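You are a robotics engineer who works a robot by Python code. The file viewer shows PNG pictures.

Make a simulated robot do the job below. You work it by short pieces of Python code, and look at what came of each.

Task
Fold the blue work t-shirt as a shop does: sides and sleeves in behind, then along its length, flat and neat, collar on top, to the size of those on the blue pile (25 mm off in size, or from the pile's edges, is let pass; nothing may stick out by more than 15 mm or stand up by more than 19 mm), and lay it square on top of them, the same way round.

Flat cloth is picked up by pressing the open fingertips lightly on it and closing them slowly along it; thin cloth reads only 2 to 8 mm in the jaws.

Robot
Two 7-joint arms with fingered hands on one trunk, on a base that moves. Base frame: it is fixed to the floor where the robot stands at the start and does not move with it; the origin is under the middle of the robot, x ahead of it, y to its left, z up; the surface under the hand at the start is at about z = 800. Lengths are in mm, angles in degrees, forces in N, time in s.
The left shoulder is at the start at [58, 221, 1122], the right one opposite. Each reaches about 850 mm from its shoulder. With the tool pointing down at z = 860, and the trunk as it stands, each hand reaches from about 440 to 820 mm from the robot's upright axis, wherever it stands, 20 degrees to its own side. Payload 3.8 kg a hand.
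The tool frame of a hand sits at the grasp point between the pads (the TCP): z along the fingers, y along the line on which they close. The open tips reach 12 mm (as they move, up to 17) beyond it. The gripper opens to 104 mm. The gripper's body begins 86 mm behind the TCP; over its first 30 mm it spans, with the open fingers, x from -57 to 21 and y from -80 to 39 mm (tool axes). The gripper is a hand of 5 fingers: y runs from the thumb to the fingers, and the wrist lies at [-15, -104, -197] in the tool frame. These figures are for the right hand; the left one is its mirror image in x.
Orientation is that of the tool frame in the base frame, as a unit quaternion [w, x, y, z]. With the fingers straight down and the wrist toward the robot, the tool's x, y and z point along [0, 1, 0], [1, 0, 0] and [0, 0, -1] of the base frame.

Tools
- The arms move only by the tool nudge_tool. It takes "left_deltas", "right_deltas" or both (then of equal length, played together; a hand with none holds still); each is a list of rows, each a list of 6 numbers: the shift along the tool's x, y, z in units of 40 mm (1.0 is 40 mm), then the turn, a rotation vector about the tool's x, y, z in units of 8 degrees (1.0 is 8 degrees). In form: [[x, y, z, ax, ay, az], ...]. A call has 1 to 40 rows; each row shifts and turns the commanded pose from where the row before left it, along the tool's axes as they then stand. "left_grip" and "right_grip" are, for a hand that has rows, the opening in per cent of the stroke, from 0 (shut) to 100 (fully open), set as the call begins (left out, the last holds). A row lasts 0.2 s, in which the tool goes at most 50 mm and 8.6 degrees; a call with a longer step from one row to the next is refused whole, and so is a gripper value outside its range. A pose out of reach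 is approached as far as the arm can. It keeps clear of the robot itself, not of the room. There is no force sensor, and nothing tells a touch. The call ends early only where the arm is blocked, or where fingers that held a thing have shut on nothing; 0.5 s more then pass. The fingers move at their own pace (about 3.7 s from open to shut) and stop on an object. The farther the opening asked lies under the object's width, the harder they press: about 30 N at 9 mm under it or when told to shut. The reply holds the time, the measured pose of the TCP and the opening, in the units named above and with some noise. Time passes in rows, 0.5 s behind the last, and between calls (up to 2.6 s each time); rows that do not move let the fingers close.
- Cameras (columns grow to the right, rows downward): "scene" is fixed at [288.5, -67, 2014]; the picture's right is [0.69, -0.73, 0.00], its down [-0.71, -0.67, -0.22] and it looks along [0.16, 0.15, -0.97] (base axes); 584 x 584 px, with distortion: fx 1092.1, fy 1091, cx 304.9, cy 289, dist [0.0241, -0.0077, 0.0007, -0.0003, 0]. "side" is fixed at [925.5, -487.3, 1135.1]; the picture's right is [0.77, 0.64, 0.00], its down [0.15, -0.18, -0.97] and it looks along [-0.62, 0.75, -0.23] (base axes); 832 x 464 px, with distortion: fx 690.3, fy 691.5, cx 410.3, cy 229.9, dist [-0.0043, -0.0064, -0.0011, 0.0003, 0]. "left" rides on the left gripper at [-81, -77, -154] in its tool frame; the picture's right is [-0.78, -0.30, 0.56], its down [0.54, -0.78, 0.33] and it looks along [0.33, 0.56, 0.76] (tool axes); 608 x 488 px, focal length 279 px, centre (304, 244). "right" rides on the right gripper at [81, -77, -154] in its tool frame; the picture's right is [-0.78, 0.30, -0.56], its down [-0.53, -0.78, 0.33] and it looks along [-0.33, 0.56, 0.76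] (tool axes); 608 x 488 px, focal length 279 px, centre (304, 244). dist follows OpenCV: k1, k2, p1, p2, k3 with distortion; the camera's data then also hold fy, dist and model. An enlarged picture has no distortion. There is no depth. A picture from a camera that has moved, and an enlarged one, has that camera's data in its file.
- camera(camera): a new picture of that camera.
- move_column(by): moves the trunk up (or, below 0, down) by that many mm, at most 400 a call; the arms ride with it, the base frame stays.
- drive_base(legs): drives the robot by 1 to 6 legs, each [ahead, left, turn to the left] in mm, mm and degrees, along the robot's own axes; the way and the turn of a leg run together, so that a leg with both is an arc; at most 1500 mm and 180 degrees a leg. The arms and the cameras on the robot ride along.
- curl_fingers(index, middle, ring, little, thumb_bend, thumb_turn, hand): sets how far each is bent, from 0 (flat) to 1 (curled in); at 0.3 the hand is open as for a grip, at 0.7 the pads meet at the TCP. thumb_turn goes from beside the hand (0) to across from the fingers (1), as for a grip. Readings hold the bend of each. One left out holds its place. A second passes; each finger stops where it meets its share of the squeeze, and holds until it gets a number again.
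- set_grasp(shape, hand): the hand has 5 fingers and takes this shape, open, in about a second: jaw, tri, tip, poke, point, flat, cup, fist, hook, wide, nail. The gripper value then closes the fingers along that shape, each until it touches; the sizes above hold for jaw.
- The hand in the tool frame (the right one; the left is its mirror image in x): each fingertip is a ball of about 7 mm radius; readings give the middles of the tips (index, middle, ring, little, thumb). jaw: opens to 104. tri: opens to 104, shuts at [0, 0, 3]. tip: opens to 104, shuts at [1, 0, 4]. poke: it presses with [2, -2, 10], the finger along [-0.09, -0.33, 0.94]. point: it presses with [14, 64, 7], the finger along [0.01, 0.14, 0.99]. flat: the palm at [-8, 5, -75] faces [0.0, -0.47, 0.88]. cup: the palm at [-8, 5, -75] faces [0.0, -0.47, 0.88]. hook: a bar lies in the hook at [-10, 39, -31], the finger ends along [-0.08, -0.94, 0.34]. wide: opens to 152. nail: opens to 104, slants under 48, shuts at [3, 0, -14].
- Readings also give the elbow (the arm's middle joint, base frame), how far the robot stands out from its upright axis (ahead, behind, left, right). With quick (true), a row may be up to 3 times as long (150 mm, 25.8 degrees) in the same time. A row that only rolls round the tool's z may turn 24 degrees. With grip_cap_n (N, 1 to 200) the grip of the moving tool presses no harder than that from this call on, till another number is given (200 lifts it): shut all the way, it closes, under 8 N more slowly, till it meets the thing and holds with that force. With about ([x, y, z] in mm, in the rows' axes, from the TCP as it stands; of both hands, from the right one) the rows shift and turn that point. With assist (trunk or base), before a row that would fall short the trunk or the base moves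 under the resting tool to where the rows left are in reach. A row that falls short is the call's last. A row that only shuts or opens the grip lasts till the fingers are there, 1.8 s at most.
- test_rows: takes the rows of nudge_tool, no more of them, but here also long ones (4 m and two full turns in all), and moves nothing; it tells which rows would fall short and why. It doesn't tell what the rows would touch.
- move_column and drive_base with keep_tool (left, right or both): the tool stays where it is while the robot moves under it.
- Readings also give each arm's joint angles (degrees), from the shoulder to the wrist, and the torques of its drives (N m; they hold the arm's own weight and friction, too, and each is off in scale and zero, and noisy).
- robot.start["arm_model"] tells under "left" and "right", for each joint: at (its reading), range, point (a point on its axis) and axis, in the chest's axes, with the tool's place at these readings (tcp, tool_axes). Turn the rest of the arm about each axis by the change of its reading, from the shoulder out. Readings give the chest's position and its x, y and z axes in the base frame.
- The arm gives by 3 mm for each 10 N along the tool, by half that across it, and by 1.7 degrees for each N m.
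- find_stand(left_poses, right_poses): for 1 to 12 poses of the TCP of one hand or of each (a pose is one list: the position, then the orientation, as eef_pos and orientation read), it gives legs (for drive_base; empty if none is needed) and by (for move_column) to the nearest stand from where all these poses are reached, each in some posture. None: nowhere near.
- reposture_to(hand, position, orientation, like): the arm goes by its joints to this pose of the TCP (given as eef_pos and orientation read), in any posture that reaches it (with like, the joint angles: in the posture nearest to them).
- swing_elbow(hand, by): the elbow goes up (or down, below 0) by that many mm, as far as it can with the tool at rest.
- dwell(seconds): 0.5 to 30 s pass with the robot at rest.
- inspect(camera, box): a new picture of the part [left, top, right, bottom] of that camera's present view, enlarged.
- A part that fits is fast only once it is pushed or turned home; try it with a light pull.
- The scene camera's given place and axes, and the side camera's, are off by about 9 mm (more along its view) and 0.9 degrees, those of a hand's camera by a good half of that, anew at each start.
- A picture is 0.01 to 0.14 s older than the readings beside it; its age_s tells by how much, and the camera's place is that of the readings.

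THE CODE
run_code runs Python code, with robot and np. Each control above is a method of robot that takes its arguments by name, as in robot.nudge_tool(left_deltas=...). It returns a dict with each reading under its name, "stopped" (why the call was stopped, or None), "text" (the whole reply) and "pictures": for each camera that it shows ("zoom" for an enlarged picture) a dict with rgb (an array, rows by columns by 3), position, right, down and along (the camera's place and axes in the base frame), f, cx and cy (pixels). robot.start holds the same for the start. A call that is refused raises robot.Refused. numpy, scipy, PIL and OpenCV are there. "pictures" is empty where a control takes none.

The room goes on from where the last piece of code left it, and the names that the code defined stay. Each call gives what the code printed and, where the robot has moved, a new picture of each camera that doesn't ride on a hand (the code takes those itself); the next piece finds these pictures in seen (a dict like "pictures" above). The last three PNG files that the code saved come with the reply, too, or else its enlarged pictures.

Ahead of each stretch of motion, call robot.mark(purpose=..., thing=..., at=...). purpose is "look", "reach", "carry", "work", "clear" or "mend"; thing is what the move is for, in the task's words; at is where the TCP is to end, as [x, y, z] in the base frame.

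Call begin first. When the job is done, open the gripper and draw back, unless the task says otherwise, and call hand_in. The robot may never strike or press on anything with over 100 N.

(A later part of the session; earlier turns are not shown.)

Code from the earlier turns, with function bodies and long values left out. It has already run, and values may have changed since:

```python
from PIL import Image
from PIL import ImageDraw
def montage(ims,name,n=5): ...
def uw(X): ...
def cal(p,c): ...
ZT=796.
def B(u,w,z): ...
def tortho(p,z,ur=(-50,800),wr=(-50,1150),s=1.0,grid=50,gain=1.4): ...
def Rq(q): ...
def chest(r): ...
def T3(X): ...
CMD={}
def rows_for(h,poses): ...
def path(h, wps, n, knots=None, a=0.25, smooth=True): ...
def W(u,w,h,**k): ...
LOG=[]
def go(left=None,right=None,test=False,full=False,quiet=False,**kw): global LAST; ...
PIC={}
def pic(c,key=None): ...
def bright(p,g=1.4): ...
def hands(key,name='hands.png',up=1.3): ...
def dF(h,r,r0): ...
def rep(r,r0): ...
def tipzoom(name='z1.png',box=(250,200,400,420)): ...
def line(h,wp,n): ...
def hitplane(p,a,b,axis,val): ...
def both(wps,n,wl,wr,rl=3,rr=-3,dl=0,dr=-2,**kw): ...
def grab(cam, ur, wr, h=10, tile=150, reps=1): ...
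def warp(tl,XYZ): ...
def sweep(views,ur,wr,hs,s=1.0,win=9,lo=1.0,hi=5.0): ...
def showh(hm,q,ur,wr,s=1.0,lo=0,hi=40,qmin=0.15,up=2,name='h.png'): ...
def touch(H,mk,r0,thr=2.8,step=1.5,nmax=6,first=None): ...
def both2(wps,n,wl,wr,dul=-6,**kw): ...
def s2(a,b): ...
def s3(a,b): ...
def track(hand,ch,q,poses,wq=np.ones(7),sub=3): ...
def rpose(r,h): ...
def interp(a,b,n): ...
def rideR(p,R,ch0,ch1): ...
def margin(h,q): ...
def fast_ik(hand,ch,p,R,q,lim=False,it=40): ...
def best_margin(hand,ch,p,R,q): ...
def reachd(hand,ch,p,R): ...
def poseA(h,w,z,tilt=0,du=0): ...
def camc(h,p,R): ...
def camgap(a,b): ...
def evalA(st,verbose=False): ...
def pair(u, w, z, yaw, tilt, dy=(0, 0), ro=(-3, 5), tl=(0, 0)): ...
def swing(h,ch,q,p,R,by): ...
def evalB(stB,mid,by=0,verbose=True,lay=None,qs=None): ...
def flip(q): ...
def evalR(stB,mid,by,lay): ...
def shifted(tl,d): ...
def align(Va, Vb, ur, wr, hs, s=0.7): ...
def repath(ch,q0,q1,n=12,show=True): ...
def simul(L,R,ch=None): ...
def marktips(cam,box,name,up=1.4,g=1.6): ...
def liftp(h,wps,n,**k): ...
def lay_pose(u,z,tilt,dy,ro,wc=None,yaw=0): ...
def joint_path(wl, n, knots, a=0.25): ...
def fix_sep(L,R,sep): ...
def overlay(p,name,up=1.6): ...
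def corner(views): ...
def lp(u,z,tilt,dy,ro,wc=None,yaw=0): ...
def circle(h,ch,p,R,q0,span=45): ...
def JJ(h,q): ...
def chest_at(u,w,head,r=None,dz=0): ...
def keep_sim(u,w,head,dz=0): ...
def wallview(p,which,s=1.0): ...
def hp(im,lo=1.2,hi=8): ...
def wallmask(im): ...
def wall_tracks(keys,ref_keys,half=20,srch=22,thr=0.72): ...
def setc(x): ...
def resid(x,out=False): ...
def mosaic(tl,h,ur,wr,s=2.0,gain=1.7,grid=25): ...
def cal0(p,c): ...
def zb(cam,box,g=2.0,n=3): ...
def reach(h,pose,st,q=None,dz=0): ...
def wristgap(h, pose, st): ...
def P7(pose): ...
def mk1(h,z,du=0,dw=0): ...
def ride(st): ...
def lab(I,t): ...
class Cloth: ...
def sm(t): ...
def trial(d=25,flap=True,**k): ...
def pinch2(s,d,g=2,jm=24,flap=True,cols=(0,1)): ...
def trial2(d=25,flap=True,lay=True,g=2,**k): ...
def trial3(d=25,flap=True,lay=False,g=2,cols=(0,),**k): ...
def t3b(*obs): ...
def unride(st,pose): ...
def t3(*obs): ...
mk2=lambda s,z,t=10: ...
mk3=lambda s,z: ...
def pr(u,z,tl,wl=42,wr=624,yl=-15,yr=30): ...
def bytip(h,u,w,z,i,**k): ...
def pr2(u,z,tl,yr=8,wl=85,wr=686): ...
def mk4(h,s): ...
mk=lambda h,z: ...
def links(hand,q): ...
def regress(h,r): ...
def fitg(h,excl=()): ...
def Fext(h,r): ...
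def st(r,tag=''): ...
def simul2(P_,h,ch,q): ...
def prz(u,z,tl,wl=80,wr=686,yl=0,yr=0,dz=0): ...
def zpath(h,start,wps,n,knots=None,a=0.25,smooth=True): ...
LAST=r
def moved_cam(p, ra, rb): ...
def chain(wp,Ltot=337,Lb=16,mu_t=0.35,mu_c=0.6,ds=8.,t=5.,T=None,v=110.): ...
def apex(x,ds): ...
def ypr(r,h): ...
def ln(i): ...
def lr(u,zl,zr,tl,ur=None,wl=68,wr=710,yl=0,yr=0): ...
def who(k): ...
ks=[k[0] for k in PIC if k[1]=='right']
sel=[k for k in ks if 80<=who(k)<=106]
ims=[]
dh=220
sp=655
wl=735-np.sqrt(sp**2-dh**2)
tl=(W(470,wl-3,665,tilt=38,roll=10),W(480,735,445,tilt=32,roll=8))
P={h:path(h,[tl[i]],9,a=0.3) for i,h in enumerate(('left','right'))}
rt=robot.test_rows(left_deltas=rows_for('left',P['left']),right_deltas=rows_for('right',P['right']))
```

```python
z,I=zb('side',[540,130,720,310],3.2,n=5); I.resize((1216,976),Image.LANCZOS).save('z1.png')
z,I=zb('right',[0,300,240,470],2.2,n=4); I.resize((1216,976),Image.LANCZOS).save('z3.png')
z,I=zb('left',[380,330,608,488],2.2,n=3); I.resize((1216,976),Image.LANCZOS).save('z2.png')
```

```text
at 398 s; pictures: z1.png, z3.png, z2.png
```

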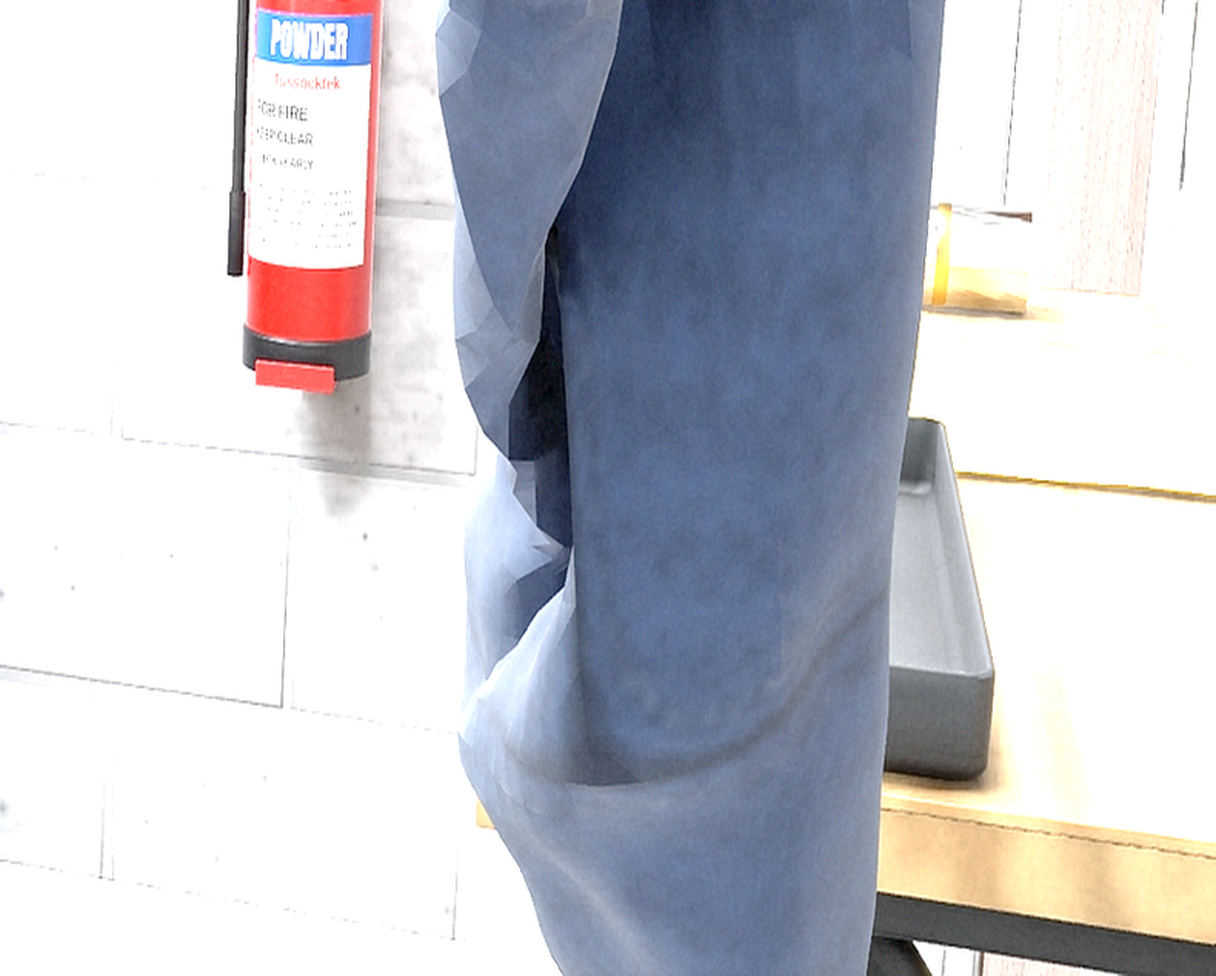

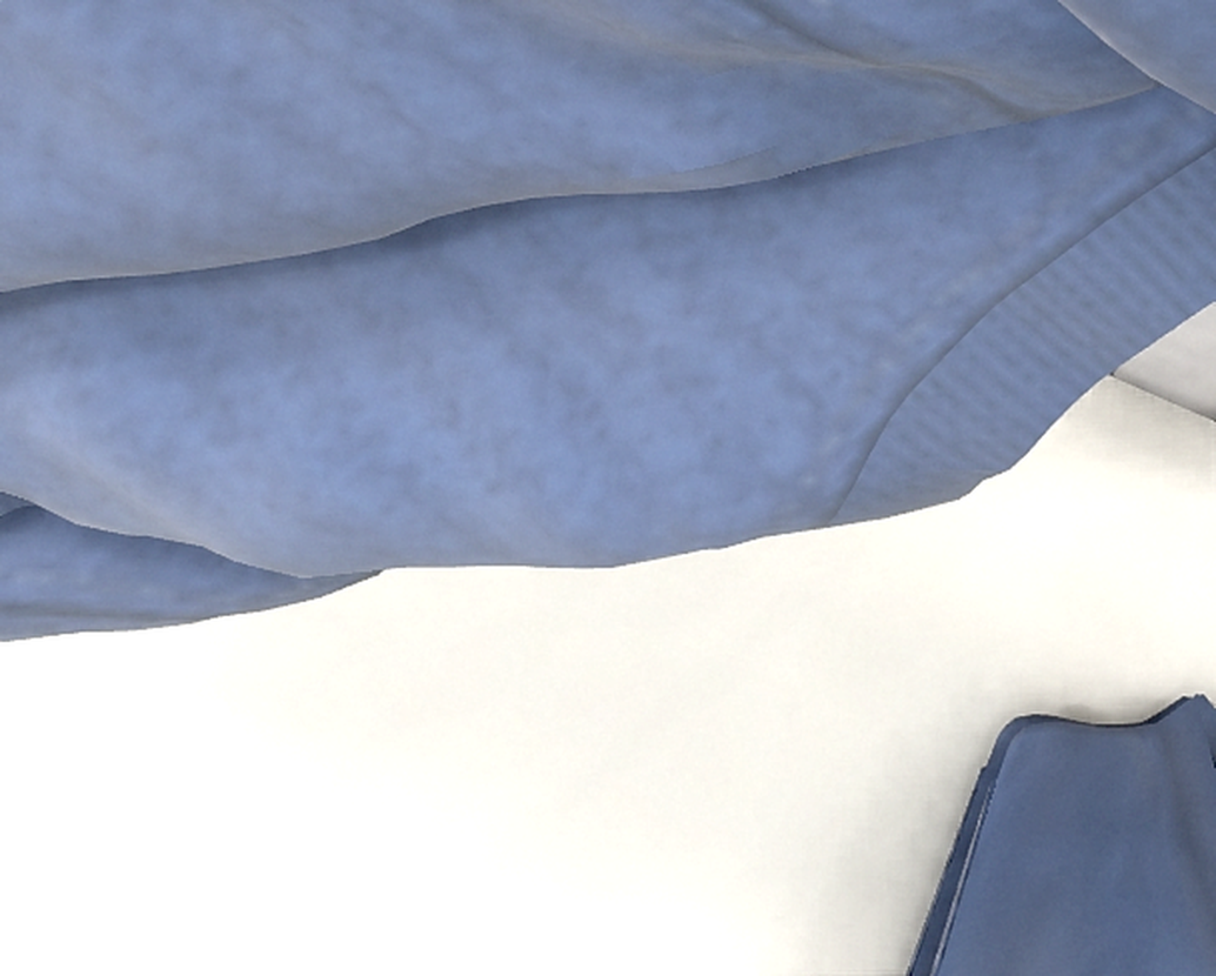

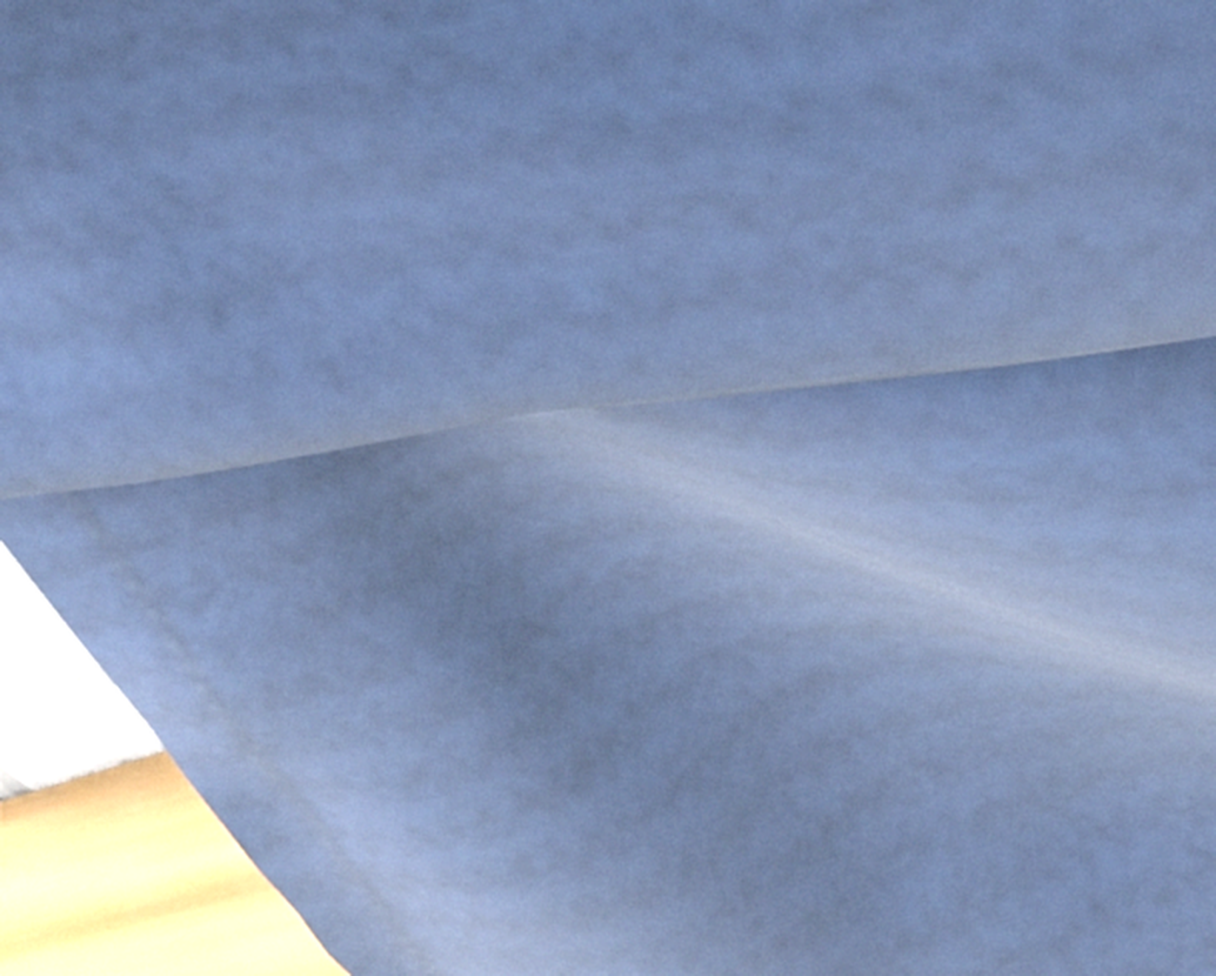

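```python
A=(W(640,172,405,tilt=48,roll=0),W(640,828,372,tilt=50,yaw=-8))
Am=(W(565,150,540,tilt=45,roll=5),W(565,795,425,tilt=42,roll=4,yaw=-4))
Bp=(W(572,165,342,tilt=42,roll=0),W(572,820,315,tilt=43,yaw=-6))
Cp=(W(390,82,175,tilt=18,roll=-2),W(392,735,162,tilt=19))
Dp=(W(245,64,36,tilt=0,roll=-2),W(255,712,36,tilt=0))
P={}
for i,h in enumerate(('left','right')):
    P[h]=path(h,[Am[i],A[i]],12,knots=[0,0.5,1],a=0.25)+zpath(h,A[i],[Bp[i],Cp[i],Dp[i]],26,knots=[0,0.17,0.65,1],a=0.12)
print([round(float(np.linalg.norm(a[0]-b[0]))) for a,b in zip(P['left'],P['right'])])
o=simul(P['left'],P['right'])
print([x[2].round().tolist() for x in o['right'][::3]])
rt=robot.test_rows(left_deltas=rows_for('left',P['left']),right_deltas=rows_for('right',P['right'])); print(rt['text'][:300])
```

```text
[657, 657, 656, 656, 656, 655, 654, 654, 655, 656, 657, 657, 657, 656, 656, 656, 656, 655, 655, 655, 655, 654, 654, 654, 653, 653, 653, 653, 653, 653, 653, 652, 651, 650, 650, 649, 648, 648]
left max err 0.1 min margin 11 end q [ 56.  88. -66. 133.  44. -53.  61.] elbow [ -99. -169.  314.] max elbow w 36
right max err 22.1 min margin 11 end q [ -0. 113. -20. 125.  50. -27.  67.] elbow [-89. 837. 431.] max elbow w 837
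[[-26.0, 799.0, 470.0], [5.0, 787.0, 462.0], [46.0, 768.0, 443.0], [75.0, 751.0, 418.0], [75.0, 752.0, 416.0], [52.0, 772.0, 423.0], [12.0, 799.0, 430.0], [-19.0, 812.0, 438.0], [-43.0, 821.0, 440.0], [-63.0, 828.0, 438.0], [-77.0, 832.0, 436.0], [-86.0, 835.0, 435.0], [-89.0, 836.0, 432.0]]
every row is in reach
left fingertips at the last pose, as now bent (base frame): [[400.0, 293.0, 825.0], [389.0, 309.0, 826.0], [380.0, 323.0, 829.0], [377.0, 338.0, 841.0], [386.0, 292.0, 828.0]]
right fingertips at the last pose, as now bent (base frame): [[607.0, -307.0, 828.0], [616.0, -322.0,
at 398 s; pictures: scene, side
```

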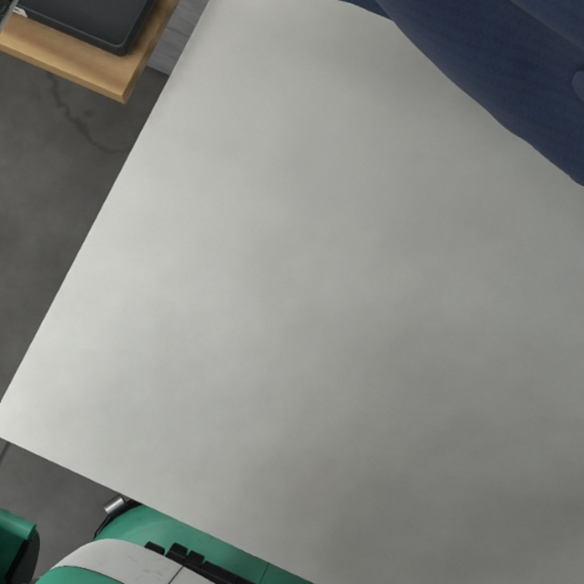

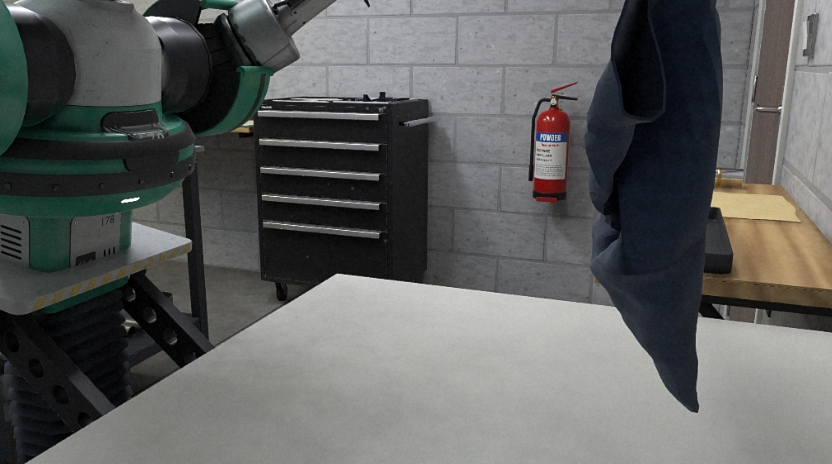

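```python
print([(i,round(x[1]),x[0].round().astype(int).tolist()) for i,x in enumerate(o['right'])][::2])
```

```text
[(0, 0, [-21, 123, 42, 76, 113, -32, 11]), (2, 0, [-27, 125, 43, 69, 114, -27, 7]), (4, 0, [-35, 128, 46, 61, 116, -21, 3]), (6, 0, [-43, 132, 49, 53, 118, -15, 0]), (8, 0, [-53, 136, 55, 43, 121, -10, -5]), (10, 19, [-53, 136, 48, 47, 32, -3, 87]), (12, 18, [-53, 136, 46, 47, 15, -3, 105]), (14, 0, [-51, 136, 40, 50, 44, -1, 81]), (16, 0, [-45, 128, 39, 63, 41, -6, 78]), (18, 0, [-38, 124, 33, 74, 42, -9, 77]), (20, 0, [-31, 121, 26, 83, 45, -12, 74]), (22, 0, [-25, 119, 20, 92, 47, -14, 71]), (24, 0, [-19, 117, 14, 99, 50, -17, 69]), (26, 0, [-14, 116, 8, 105, 51, -19, 67]), (28, 0, [-9, 115, 1, 110, 53, -21, 65]), (30, 0, [-5, 114, -4, 115, 53, -24, 65]), (32, 0, [-2, 114, -10, 119, 52, -25, 65]), (34, 0, [-1, 114, -16, 122, 51, -26, 66]), (36, 0, [0, 113, -19, 124, 50, -26, 67])]
at 398 s; pictures: none, as the robot has not moved
```

```python
ch=chest(LAST); q0=np.array(LAST['right_joint angles'])
c_,e=circle('right',ch,*CMD['right'],q0,span=70)
for q,el in c_[::8]: print(q.round().astype(int),(T3(el) if el[2]>700 else el).round())
for by in (-150,-230,-280):
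    q=swing('right',ch,q0,*CMD['right'],by); print(by,q.round())
    o=simul2(P['right'],'right',ch,q); print('  min |q6|',min(abs(x[0][5]) for x in o).round(), 'min elbow h',min(x[2][2] for x in o).round())
```

```text
[ -8 140   9  77 162 -21 -17] [-39. 748. 539.]
[-11 133  20  77 138 -24  -2] [-38. 772. 514.]
[-18 124  36  77 117 -31   9] [-32. 796. 480.]
[-31 118  58  77 101 -39  14] [-20. 810. 443.]
[-47 115  82  77  91 -46  15] [ -5. 816. 411.]
[-65 116 107  77  82 -53  15] [ 11. 815. 381.]
-150 [-65. 116. 107.  77.  82. -53.  15.]
right max err 9.2 min margin 1 end q [-56.  82.  49. 125.  54. -47.  40.] elbow end [-144.  857.  306.] elbow w range 744 857
  min |q6| 6.0 min elbow h 306.0
-230 [-65. 116. 107.  77.  82. -53.  15.]
right max err 9.2 min margin 1 end q [-56.  82.  49. 125.  54. -47.  40.] elbow end [-144.  857.  306.] elbow w range 744 857
  min |q6| 6.0 min elbow h 306.0
-280 [-65. 116. 107.  77.  82. -53.  15.]
right max err 9.2 min margin 1 end q [-56.  82.  49. 125.  54. -47.  40.] elbow end [-144.  857.  306.] elbow w range 744 857
  min |q6| 6.0 min elbow h 306.0
at 398 s; pictures: none, as the robot has not moved
```

```python
res=[]
for tl in (35,42,50,60):
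  for yw in (-25,-10,5):
    for ro in (-20,0,15):
        A1=W(630,820,372,tilt=tl,yaw=yw,roll=ro); Am1=W(560,790,425,tilt=(32+tl)/2,roll=(8+ro)/2,yaw=yw/2); B1=W(565,814,315,tilt=tl*0.85,yaw=yw*0.8,roll=ro*0.8)
        PP=path('right',[Am1,A1],8,knots=[0,0.5,1])+zpath('right',A1,[B1,Cp[1],Dp[1]],14,knots=[0,0.17,0.65,1],a=0.12)
        o=track('right',ch,q0,PP,sub=2); Q=np.array([x[0] for x in o])
        res.append((round(max(x[1] for x in o),1),round(abs(Q[:,5]).min()),round(abs(np.diff(Q,axis=0)).max()),round(Q[:,3].min()),round(min(margin('right',q).min() for q in Q)),tl,yw,ro,Q[-1].round().astype(int).tolist()))
for x in sorted(res,key=lambda x:(x[0]>2,-x[1]))[:14]: print(x)
```

```text
(np.float64(59.7), 30, 22, 53, 10, 35, -25, -20, [-51, 81, 44, 125, 54, -48, 39])
(np.float64(31.7), 28, 18, 47, 10, 35, -25, 0, [-56, 82, 49, 125, 54, -47, 40])
(np.float64(40.4), 28, 23, 49, 10, 35, -10, -20, [-54, 82, 47, 125, 54, -48, 40])
(np.float64(55.6), 24, 24, 55, 10, 42, -25, -20, [-53, 82, 46, 125, 54, -48, 40])
(np.float64(27.2), 23, 20, 51, 10, 42, -10, -20, [-49, 81, 43, 125, 54, -48, 39])
(np.float64(21.8), 21, 23, 48, 10, 42, -25, 0, [-52, 81, 46, 125, 54, -48, 40])
(np.float64(52.6), 21, 23, 61, 10, 50, -25, -20, [-50, 81, 43, 125, 54, -48, 39])
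(np.float64(26.2), 19, 14, 43, 11, 35, -25, 15, [-39, 79, 34, 125, 54, -51, 37])
(np.float64(24.5), 19, 13, 43, 10, 35, 5, -20, [-49, 81, 42, 125, 54, -49, 39])
(np.float64(32.1), 17, 16, 41, 10, 35, -10, 0, [-31, 76, 28, 125, 53, -53, 35])
(np.float64(19.3), 17, 22, 55, 10, 50, -10, -20, [-41, 79, 36, 125, 54, -50, 38])
(np.float64(49.6), 17, 30, 63, 10, 60, -25, -20, [-38, 78, 33, 125, 54, -51, 37])
(np.float64(18.7), 15, 24, 55, 10, 50, -25, 0, [-30, 75, 27, 125, 53, -54, 34])
(np.float64(24.0), 14, 35, 60, 11, 60, -10, -20, [3, 110, -22, 125, 52, -29, 62])
at 398 s; pictures: none, as the robot has not moved
```

```python
ST2=(-186,422,0); ch2=chest_at(*ST2); rd=ride(ST2); print({h:T3(rd[h][0]) for h in rd})
res=[]
for uA in (600,625):
 for tl in (25,32,40):
  for yw in (-10,5):
    for ro in (-8,5):
        A1=W(uA,822,365,tilt=tl,yaw=yw,roll=ro); Am1=W(555,818,425,tilt=(32+tl)/2,roll=(8+ro)/2,yaw=yw/2); B1=W(uA-60,816,312,tilt=tl*0.85,yaw=yw*0.8,roll=ro*0.8)
        PP=zpath('right',rd['right'],[Am1,A1],10,knots=[0,0.5,1])+zpath('right',A1,[B1,W(385,735,162,tilt=10),W(255,712,36,tilt=-3)],22,knots=[0,0.17,0.65,1],a=0.12)
        o=track('right',ch2,q0,PP,sub=2); Q=np.array([x[0] for x in o])
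        res.append((round(max(x[1] for x in o),1),round(abs(Q[:,5]).min()),round(abs(np.diff(Q,axis=0)).max()),round(Q[:,3].min()),round(min(margin('right',q).min() for q in Q)),uA,tl,yw,ro,Q[-1].round().astype(int).tolist()))
for x in sorted(res,key=lambda x:(x[0]>2,-x[1])): print(x)
```

```text
{'left': array([472. , 193.7, 665. ]), 'right': array([483.2, 813.6, 445. ])}
(np.float64(0.3), 29, 7, 51, 10, 600, 32, 5, -8, [-50, 96, 40, 130, 49, -53, 61])
(np.float64(0.2), 28, 7, 52, 10, 600, 32, -10, 5, [-50, 96, 40, 130, 49, -53, 61])
(np.float64(0.3), 24, 11, 64, 10, 600, 40, -10, -8, [-47, 96, 37, 130, 49, -52, 61])
(np.float64(0.2), 15, 13, 61, 10, 600, 40, -10, 5, [-32, 101, 20, 130, 50, -49, 64])
(np.float64(0.2), 12, 10, 60, 10, 600, 40, 5, -8, [-30, 101, 19, 130, 50, -48, 65])
(np.float64(0.2), 4, 25, 50, 10, 600, 40, 5, 5, [-20, 121, 2, 130, 47, -35, 83])
(np.float64(12.4), 33, 19, 47, 10, 600, 25, -10, 5, [-56, 95, 47, 130, 49, -53, 60])
(np.float64(14.4), 33, 15, 47, 10, 600, 25, 5, -8, [-55, 95, 46, 130, 49, -53, 60])
(np.float64(19.9), 33, 26, 41, 10, 600, 25, 5, 5, [-34, 99, 23, 130, 50, -50, 64])
(np.float64(19.7), 32, 17, 53, 10, 600, 25, -10, -8, [-56, 95, 46, 130, 49, -53, 60])
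(np.float64(41.0), 32, 24, 52, 10, 625, 25, -10, -8, [-56, 95, 46, 130, 49, -53, 60])
(np.float64(35.5), 29, 24, 46, 10, 625, 25, 5, -8, [-44, 97, 34, 130, 49, -52, 61])
(np.float64(6.8), 28, 13, 56, 10, 600, 32, -10, -8, [-56, 95, 47, 130, 49, -53, 60])
(np.float64(38.3), 28, 20, 48, 10, 625, 25, -10, 5, [-52, 96, 42, 130, 49, -53, 60])
(np.float64(26.3), 28, 20, 54, 10, 625, 32, -10, -8, [-56, 95, 47, 130, 49, -53, 60])
(np.float64(43.9), 26, 16, 44, 10, 625, 25, 5, 5, [-21, 113, 6, 130, 49, -40, 76])
(np.float64(5.1), 23, 12, 42, 10, 600, 32, 5, 5, [-23, 110, 9, 130, 49, -43, 72])
(np.float64(24.5), 23, 15, 50, 10, 625, 32, -10, 5, [-41, 98, 31, 130, 49, -51, 62])
(np.float64(23.0), 22, 18, 48, 10, 625, 32, 5, -8, [-40, 98, 30, 130, 49, -51, 62])
(np.float64(15.4), 22, 14, 58, 10, 625, 40, -10, -8, [-54, 96, 44, 130, 49, -53, 60])
(np.float64(7.1), 18, 12, 53, 10, 625, 40, -10, 5, [-50, 96, 40, 130, 49, -53, 61])
(np.float64(6.7), 16, 10, 51, 10, 625, 40, 5, -8, [-49, 96, 39, 130, 49, -52, 61])
(np.float64(28.7), 13, 12, 44, 10, 625, 32, 5, 5, [-20, 122, 2, 130, 47, -34, 84])
(np.float64(12.2), 6, 24, 43, 10, 625, 40, 5, 5, [-20, 121, 2, 130, 47, -35, 83])
at 398 s; pictures: none, as the robot has not moved
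```

```python
res=[]
for uA,wA in ((595,805),(600,815)):
 for tl in (32,38,44):
  for yw in (-15,-5,5):
    for ro in (-8,5):
        A1=W(uA,wA,362,tilt=tl,yaw=yw,roll=ro); Am1=W(545,780,425,tilt=(32+tl)/2,roll=(8+ro)/2,yaw=yw/2); B1=W(uA-58,wA-4,310,tilt=tl*0.85,yaw=yw*0.8,roll=ro*0.8)
        PP=path('right',[Am1,A1],10,knots=[0,0.5,1])+zpath('right',A1,[B1,W(372,728,162,tilt=10),W(238,708,36,tilt=-3)],22,knots=[0,0.17,0.65,1],a=0.12)
        o=track('right',ch,q0,PP,sub=2); Q=np.array([x[0] for x in o])
        res.append((round(max(x[1] for x in o),1),round(abs(Q[:,5]).min()),round(abs(np.diff(Q,axis=0)).max()),round(Q[:,3].min()),round(min(margin('right',q).min() for q in Q)),uA,tl,yw,ro,Q[-1].round().astype(int).tolist()))
for x in sorted(res,key=lambda x:(x[0]>2,-x[1]))[:10]: print(x)
```

```text
(np.float64(0.2), 29, 10, 45, 10, 595, 32, -5, -8, [-53, 80, 47, 127, 56, -52, 38])
(np.float64(0.3), 27, 9, 44, 10, 595, 32, -15, 5, [-46, 79, 41, 127, 56, -53, 37])
(np.float64(0.3), 24, 12, 55, 10, 595, 38, -15, -8, [-46, 79, 41, 127, 56, -53, 37])
(np.float64(0.3), 24, 12, 51, 10, 600, 38, -15, -8, [-52, 80, 47, 127, 56, -52, 38])
(np.float64(0.3), 19, 15, 61, 10, 595, 44, -15, -8, [-25, 70, 25, 127, 54, -61, 30])
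(np.float64(0.3), 19, 10, 49, 11, 600, 38, -5, -8, [-37, 76, 34, 127, 55, -56, 35])
(np.float64(0.3), 18, 11, 53, 11, 595, 38, -5, -8, [-32, 74, 30, 127, 55, -58, 33])
(np.float64(0.3), 18, 15, 58, 10, 600, 44, -15, -8, [-31, 73, 29, 127, 55, -58, 33])
(np.float64(0.3), 17, 10, 53, 10, 595, 38, -15, 5, [-25, 70, 25, 127, 54, -61, 30])
(np.float64(0.3), 17, 9, 48, 10, 600, 38, -15, 5, [-27, 71, 26, 127, 54, -60, 31])
at 398 s; pictures: none, as the robot has not moved
```

```python
Am=(W(540,135,530,tilt=38,roll=5),W(545,780,425,tilt=35,roll=1,yaw=-6))
A=(W(595,150,388,tilt=38,roll=0),W(595,805,362,tilt=38,yaw=-12,roll=-5))
Bp=(W(537,146,332,tilt=32,roll=0),W(537,801,310,tilt=32,yaw=-10,roll=-4))
Cp=(W(368,76,172,tilt=10,roll=-2),W(372,728,162,tilt=10))
Dp=(W(234,61,36,tilt=-3,roll=-2),W(240,708,36,tilt=-3))
P={}
for i,h in enumerate(('left','right')):
    P[h]=path(h,[Am[i],A[i]],12,knots=[0,0.5,1],a=0.25)+zpath(h,A[i],[Bp[i],Cp[i],Dp[i]],26,knots=[0,0.17,0.65,1],a=0.12)
print([round(float(np.linalg.norm(a[0]-b[0]))) for a,b in zip(P['left'],P['right'])])
o=simul(P['left'],P['right'])
rt=robot.test_rows(left_deltas=rows_for('left',P['left']),right_deltas=rows_for('right',P['right'])); print(rt['text'][:60])
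if 'every row is in reach' in rt['text']:
    robot.mark(purpose='mend',thing='blue work t-shirt',at=[float(x) for x in Dp[1][0]])
    r=go(P['left'],P['right'],full=True); st(r)
    hands('h1'); ps=pic('scene','h1'); tortho(ps,ZT+10,ur=(100,750),wr=(-50,750),s=1.4,gain=2.0).save('o1.png')
    tortho(cal(PIC['h1','right'],'right'),ZT+15,ur=(150,700),wr=(400,850),s=2,gain=1.8,grid=25).save('o2.png')
```

```text
[657, 656, 655, 654, 654, 654, 653, 654, 655, 655, 655, 656, 656, 656, 655, 655, 655, 655, 655, 655, 654, 654, 654, 653, 653, 652, 652, 652, 652, 652, 651, 651, 650, 649, 649, 648, 647, 647]
left max err 0.3 min margin 11 end q [ 56.  89. -65. 133.  48. -54.  59.] elbow [-102. -169.  318.] max elbow w 36
right max err 0.1 min margin 10 end q [-35.  76.  32. 126.  55. -56.  35.] elbow [-155.  852.  274.] max elbow w 857
every row is in reach
left fingertips at the last pose, as n
t 405.8 stopped None base [-188.5  342.1] -0.1 chest z 1133.1
left [236.7  60.1  34.4] w=0.0 elbow [-101. -170.  317.] err [ 2.7 -0.9 -1.6] rot [-0.4 -0.  -0.1]
   q [54.7, 88.8, -64.1, 133.1, 47.7, -53.9, 58.8] tq [7.53, 6.98, 7.19, 0.9, -0.47, 0.27, -0.15] 
   tips [[-5.8, 8.3, 5.0], [12.1, 3.0, 3.4], [27.4, -0.1, -0.7], [42.8, 1.8, -13.0], [-3.0, -6.2, 2.2]] bend [0.66, 0.71, 0.72, 0.72, 0.7, 1.0]
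right [239.3 707.9  36.1] w=0.0 elbow [-162.  841.  236.] err [-0.7 -0.1  0.1] rot [0.  0.1 0.3]
   q [-22.9, 68.8, 23.6, 126.4, 53.4, -62.1, 29.8] tq [6.04, 7.67, 7.55, 2.38, -0.32, 0.31, 0.0] 
   tips [[6.9, 3.4, 3.7], [-10.7, 4.6, 4.8], [-27.0, -0.6, 0.2], [-42.8, 2.7, -12.6], [0.3, -13.6, 3.3]] bend [0.7, 0.7, 0.72, 0.71, 0.67, 1.0]
 t 405.8 stop None | l [236.7  60.1  34.4] err [ 3. -1. -2.] F [ 1.   0.7 -1.2] w 0.0 | r [239.3 707.9  36.1] err [-1. -0.  0.] F [ 0.9 -0.3 -0.2] w 0.0
at 406 s; pictures: scene, side, hands.png, o1.png, o2.png
```

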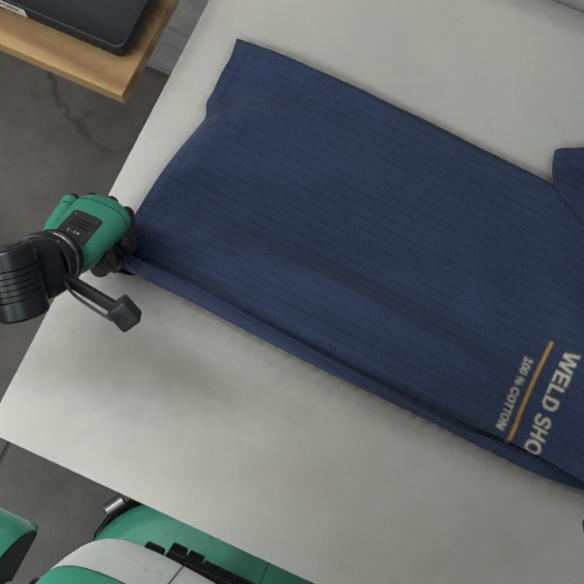

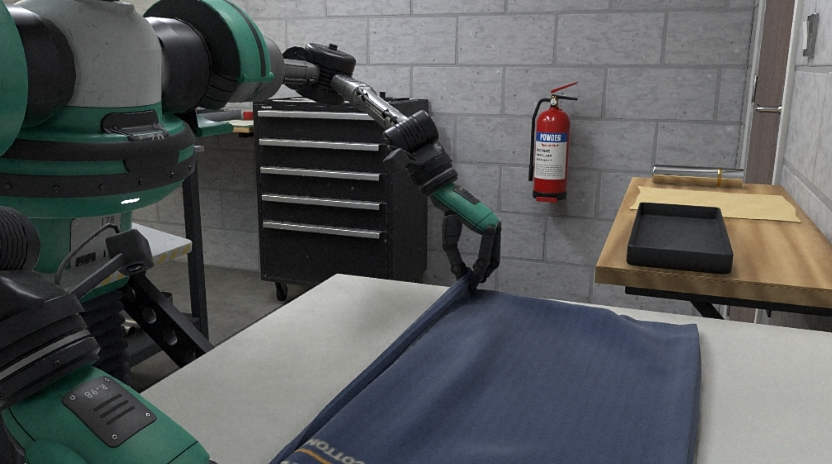

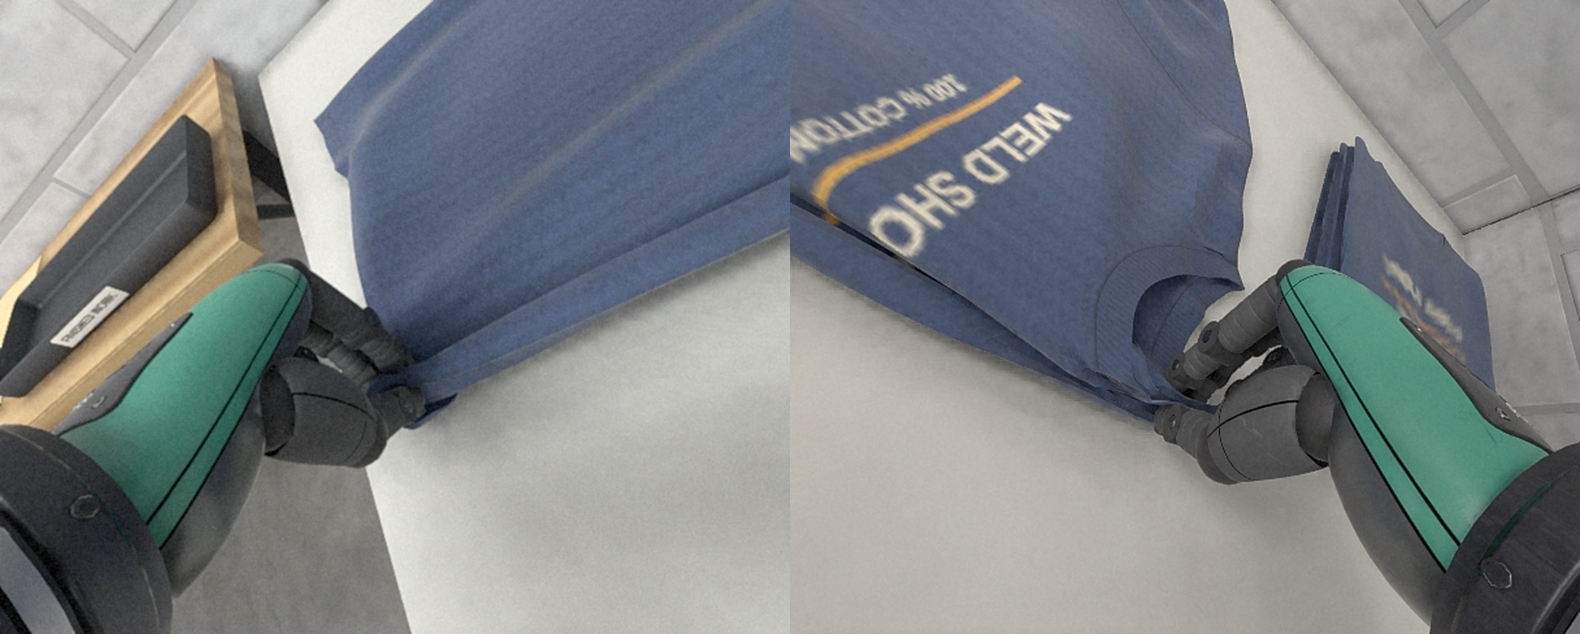

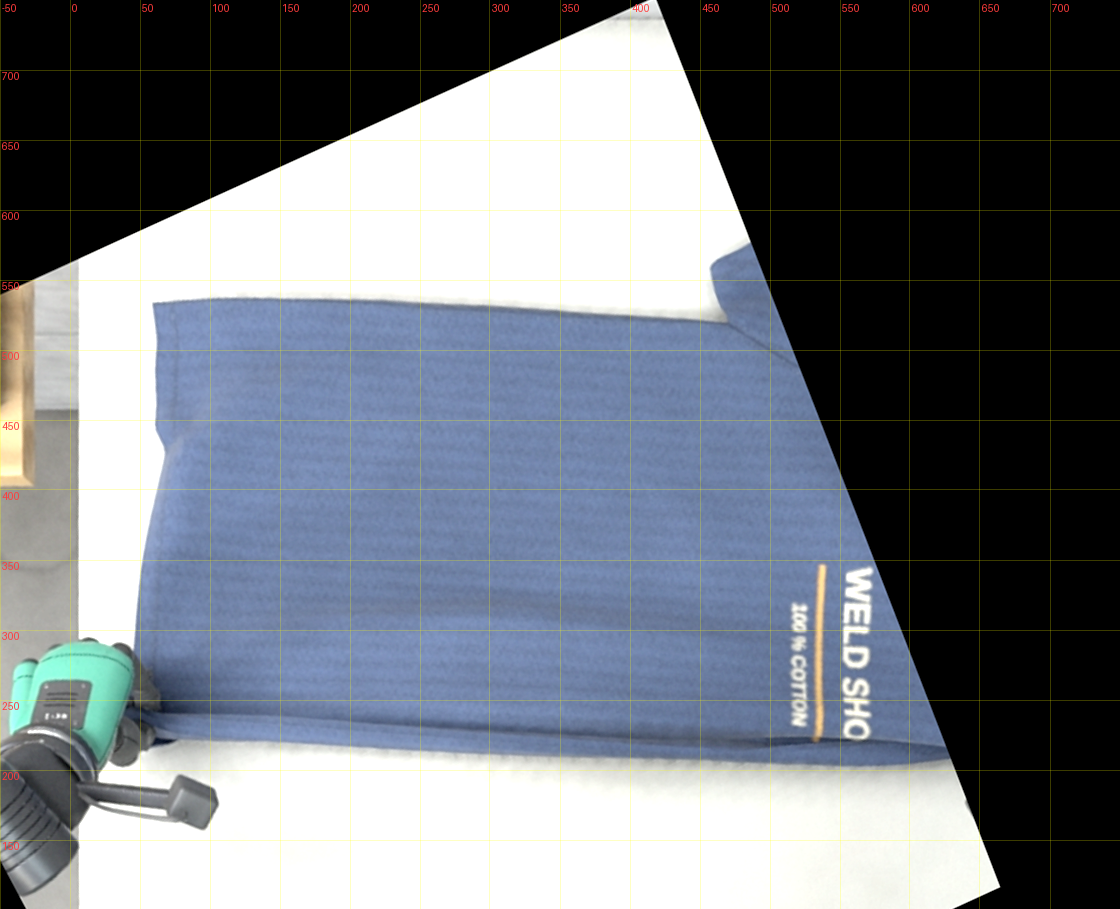

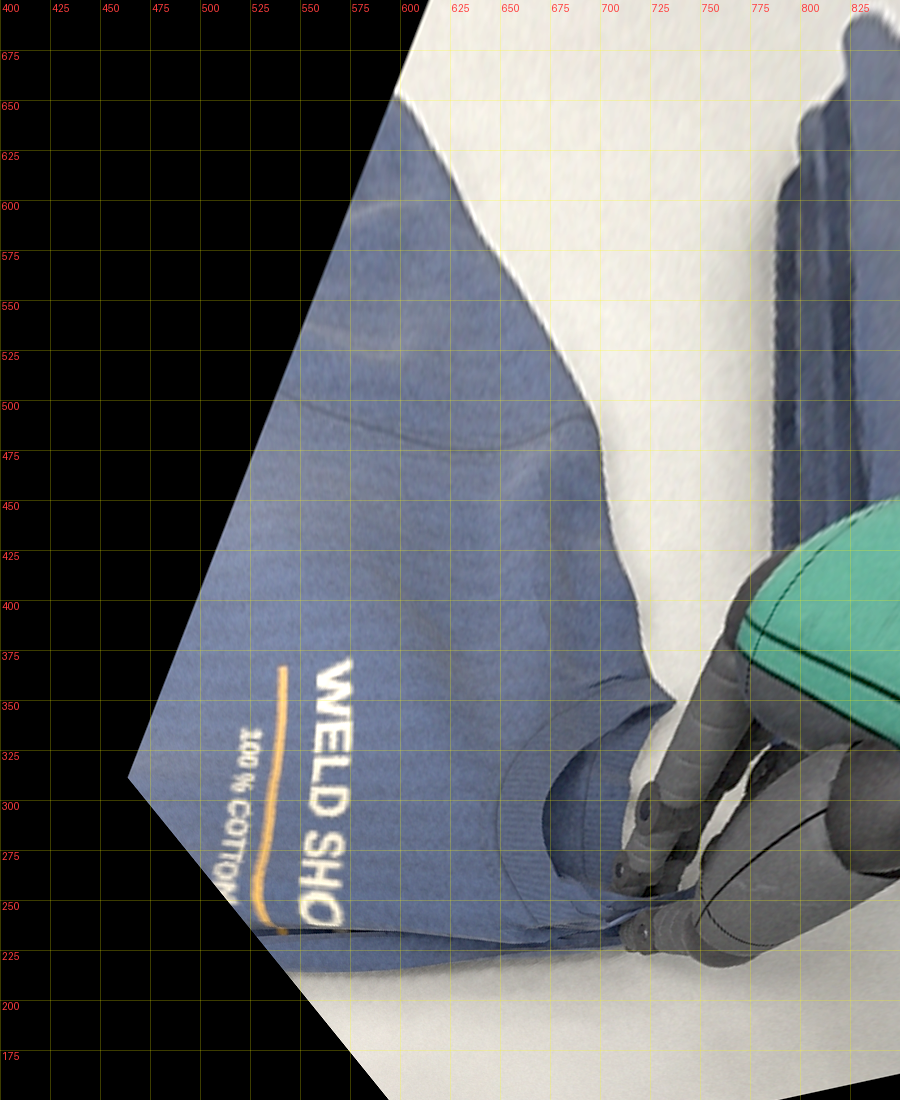

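```python
robot.mark(purpose='clear',thing='blue work t-shirt',at=[float(x) for x in B(270,705,ZT+95)])
L=path('left',[W(228,61,40,tilt=-3,roll=-2),W(232,63,56,tilt=-3,roll=-2),W(268,70,95,tilt=0,roll=-2)],13,knots=[0,0.35,0.62,1],a=0.1)
R=path('right',[W(228,708,40,tilt=-3),W(230,710,56,tilt=-3),W(268,706,95,tilt=0,yaw=4)],13,knots=[0,0.35,0.62,1],a=0.1)
simul(L,R)
r=go(L,R,left_grip=66,right_grip=66,grip_cap_n=200,quiet=True); st(r)
hands('h2'); ps=pic('scene','h2'); tortho(ps,ZT+10,ur=(100,750),wr=(-50,750),s=1.4,gain=2.0).save('o1.png')
tortho(cal(PIC['h2','right'],'right'),ZT+12,ur=(130,680),wr=(400,850),s=2,gain=1.8,grid=25).save('o2.png')
```

```text
left max err 0.3 min margin 9 end q [ 61.  85. -58. 132.  55. -61.  55.] elbow [ -86. -166.  312.] max elbow w -166
right max err 0.3 min margin 15 end q [-18.  75.  27. 124.  63. -62.  26.] elbow [-140.  850.  263.] max elbow w 850
 t 409.0 stop None | l [270.1  69.1  93.7] err [ 2. -1. -1.] F [-0.4 -0.8 -0.2] w 68.7 | r [267.2 705.6  94.5] err [-1. -0. -0.] F [ 0.4  0.1 -0.7] w 66.8
at 409 s; pictures: scene, side, hands.png, o1.png, o2.png
```

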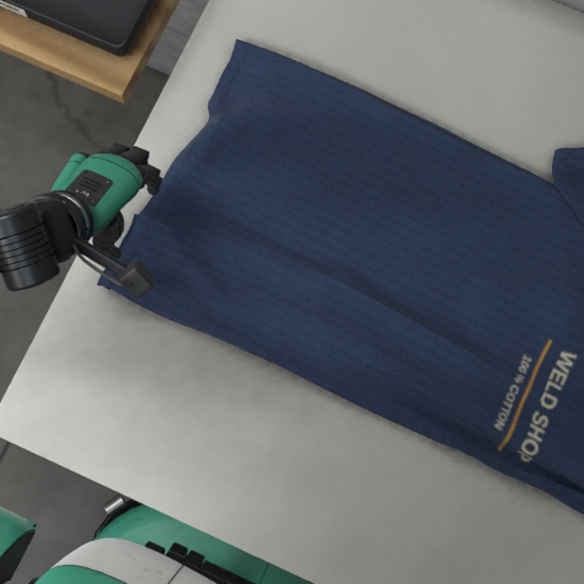

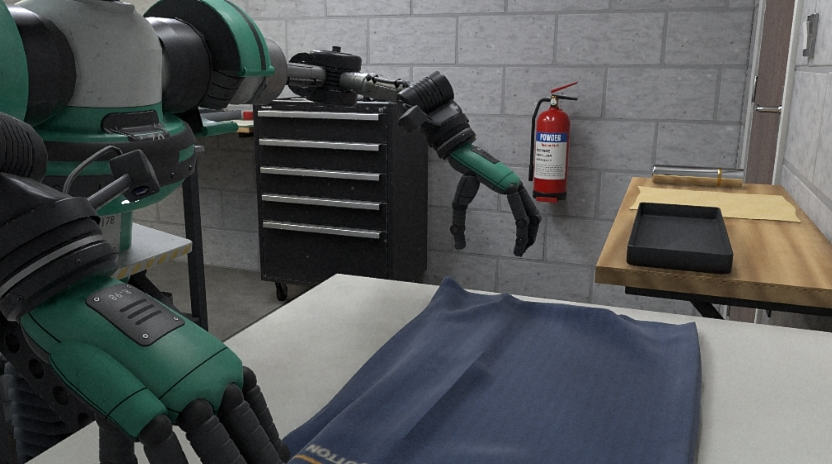

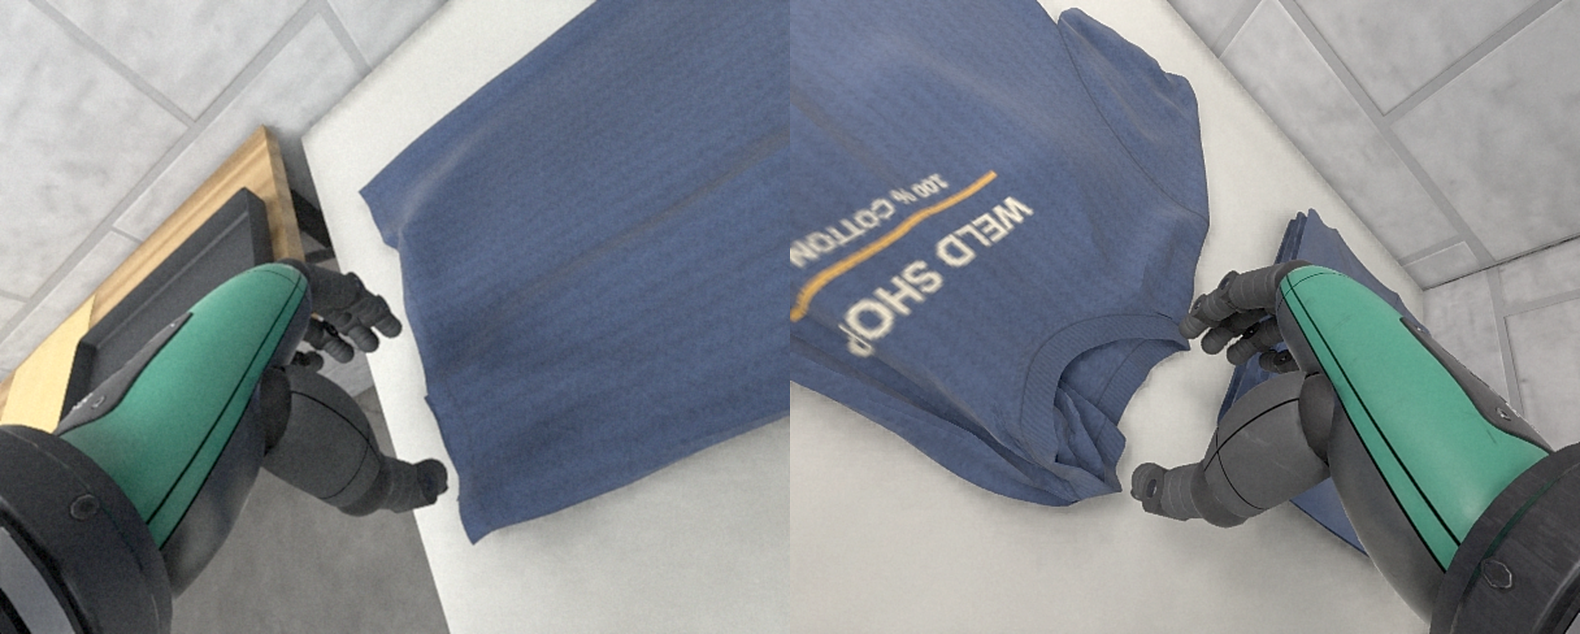

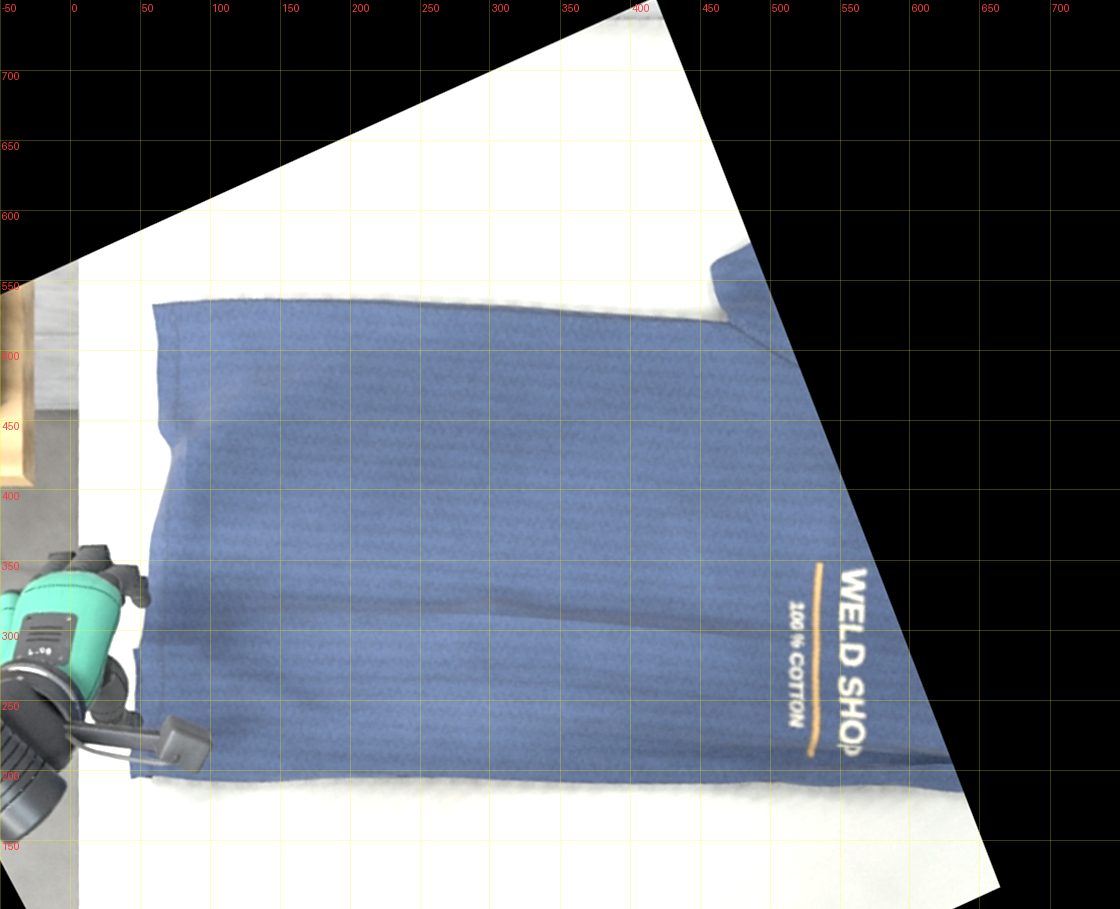

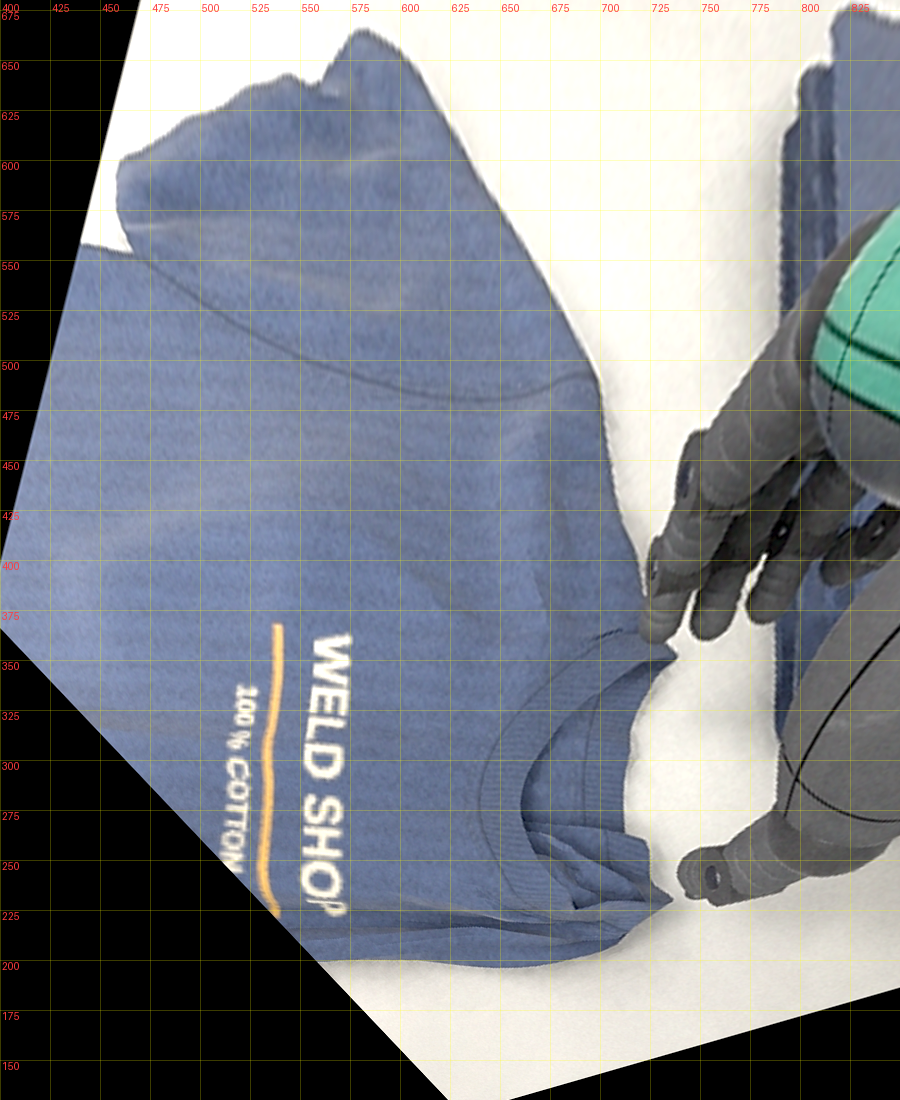

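```python
za,I=zb('left',[250,120,400,270],2.0,n=3); PIC['h2z','left']=za; I.resize((1216,976),Image.LANCZOS).save('z1.png')
PIC['h2z','right']=zb('right',[200,120,350,290],2.0,n=3)[0]
robot.mark(purpose='reach',thing='blue work t-shirt',at=[float(x) for x in B(405,692,ZT+19)])
L=path('left',[W(405,88,72,tilt=0,roll=-2)],8,a=0.3); R=path('right',[W(403,692,72,yaw=13)],8,a=0.3)
simul(L,R)
r=go(L,R,quiet=True); st(r)
z,I=zb('left',[250,230,430,410],2.0,n=3); PIC['h3z','left']=z; I.resize((1216,976),Image.LANCZOS).save('z2.png')
hands('h3')
```

```text
left max err 0.1 min margin 14 end q [ 67.  58. -59. 101.  52. -65.  42.] elbow [  24. -111.  248.] max elbow w -111
right max err 0.1 min margin 21 end q [-44. 122.  30.  92. 101. -26.  13.] elbow [ 16. 803. 411.] max elbow w 856
 t 411.1 stop None | l [407.2  86.2  70.6] err [ 2. -2. -1.] F [-0.8 -0.5  0.1] w 68.7 | r [402.2 691.   71.2] err [-1. -1. -1.] F [-0.1  0.8  0.4] w 66.8
at 411 s; pictures: scene, side, z1.png, z2.png, hands.png
```

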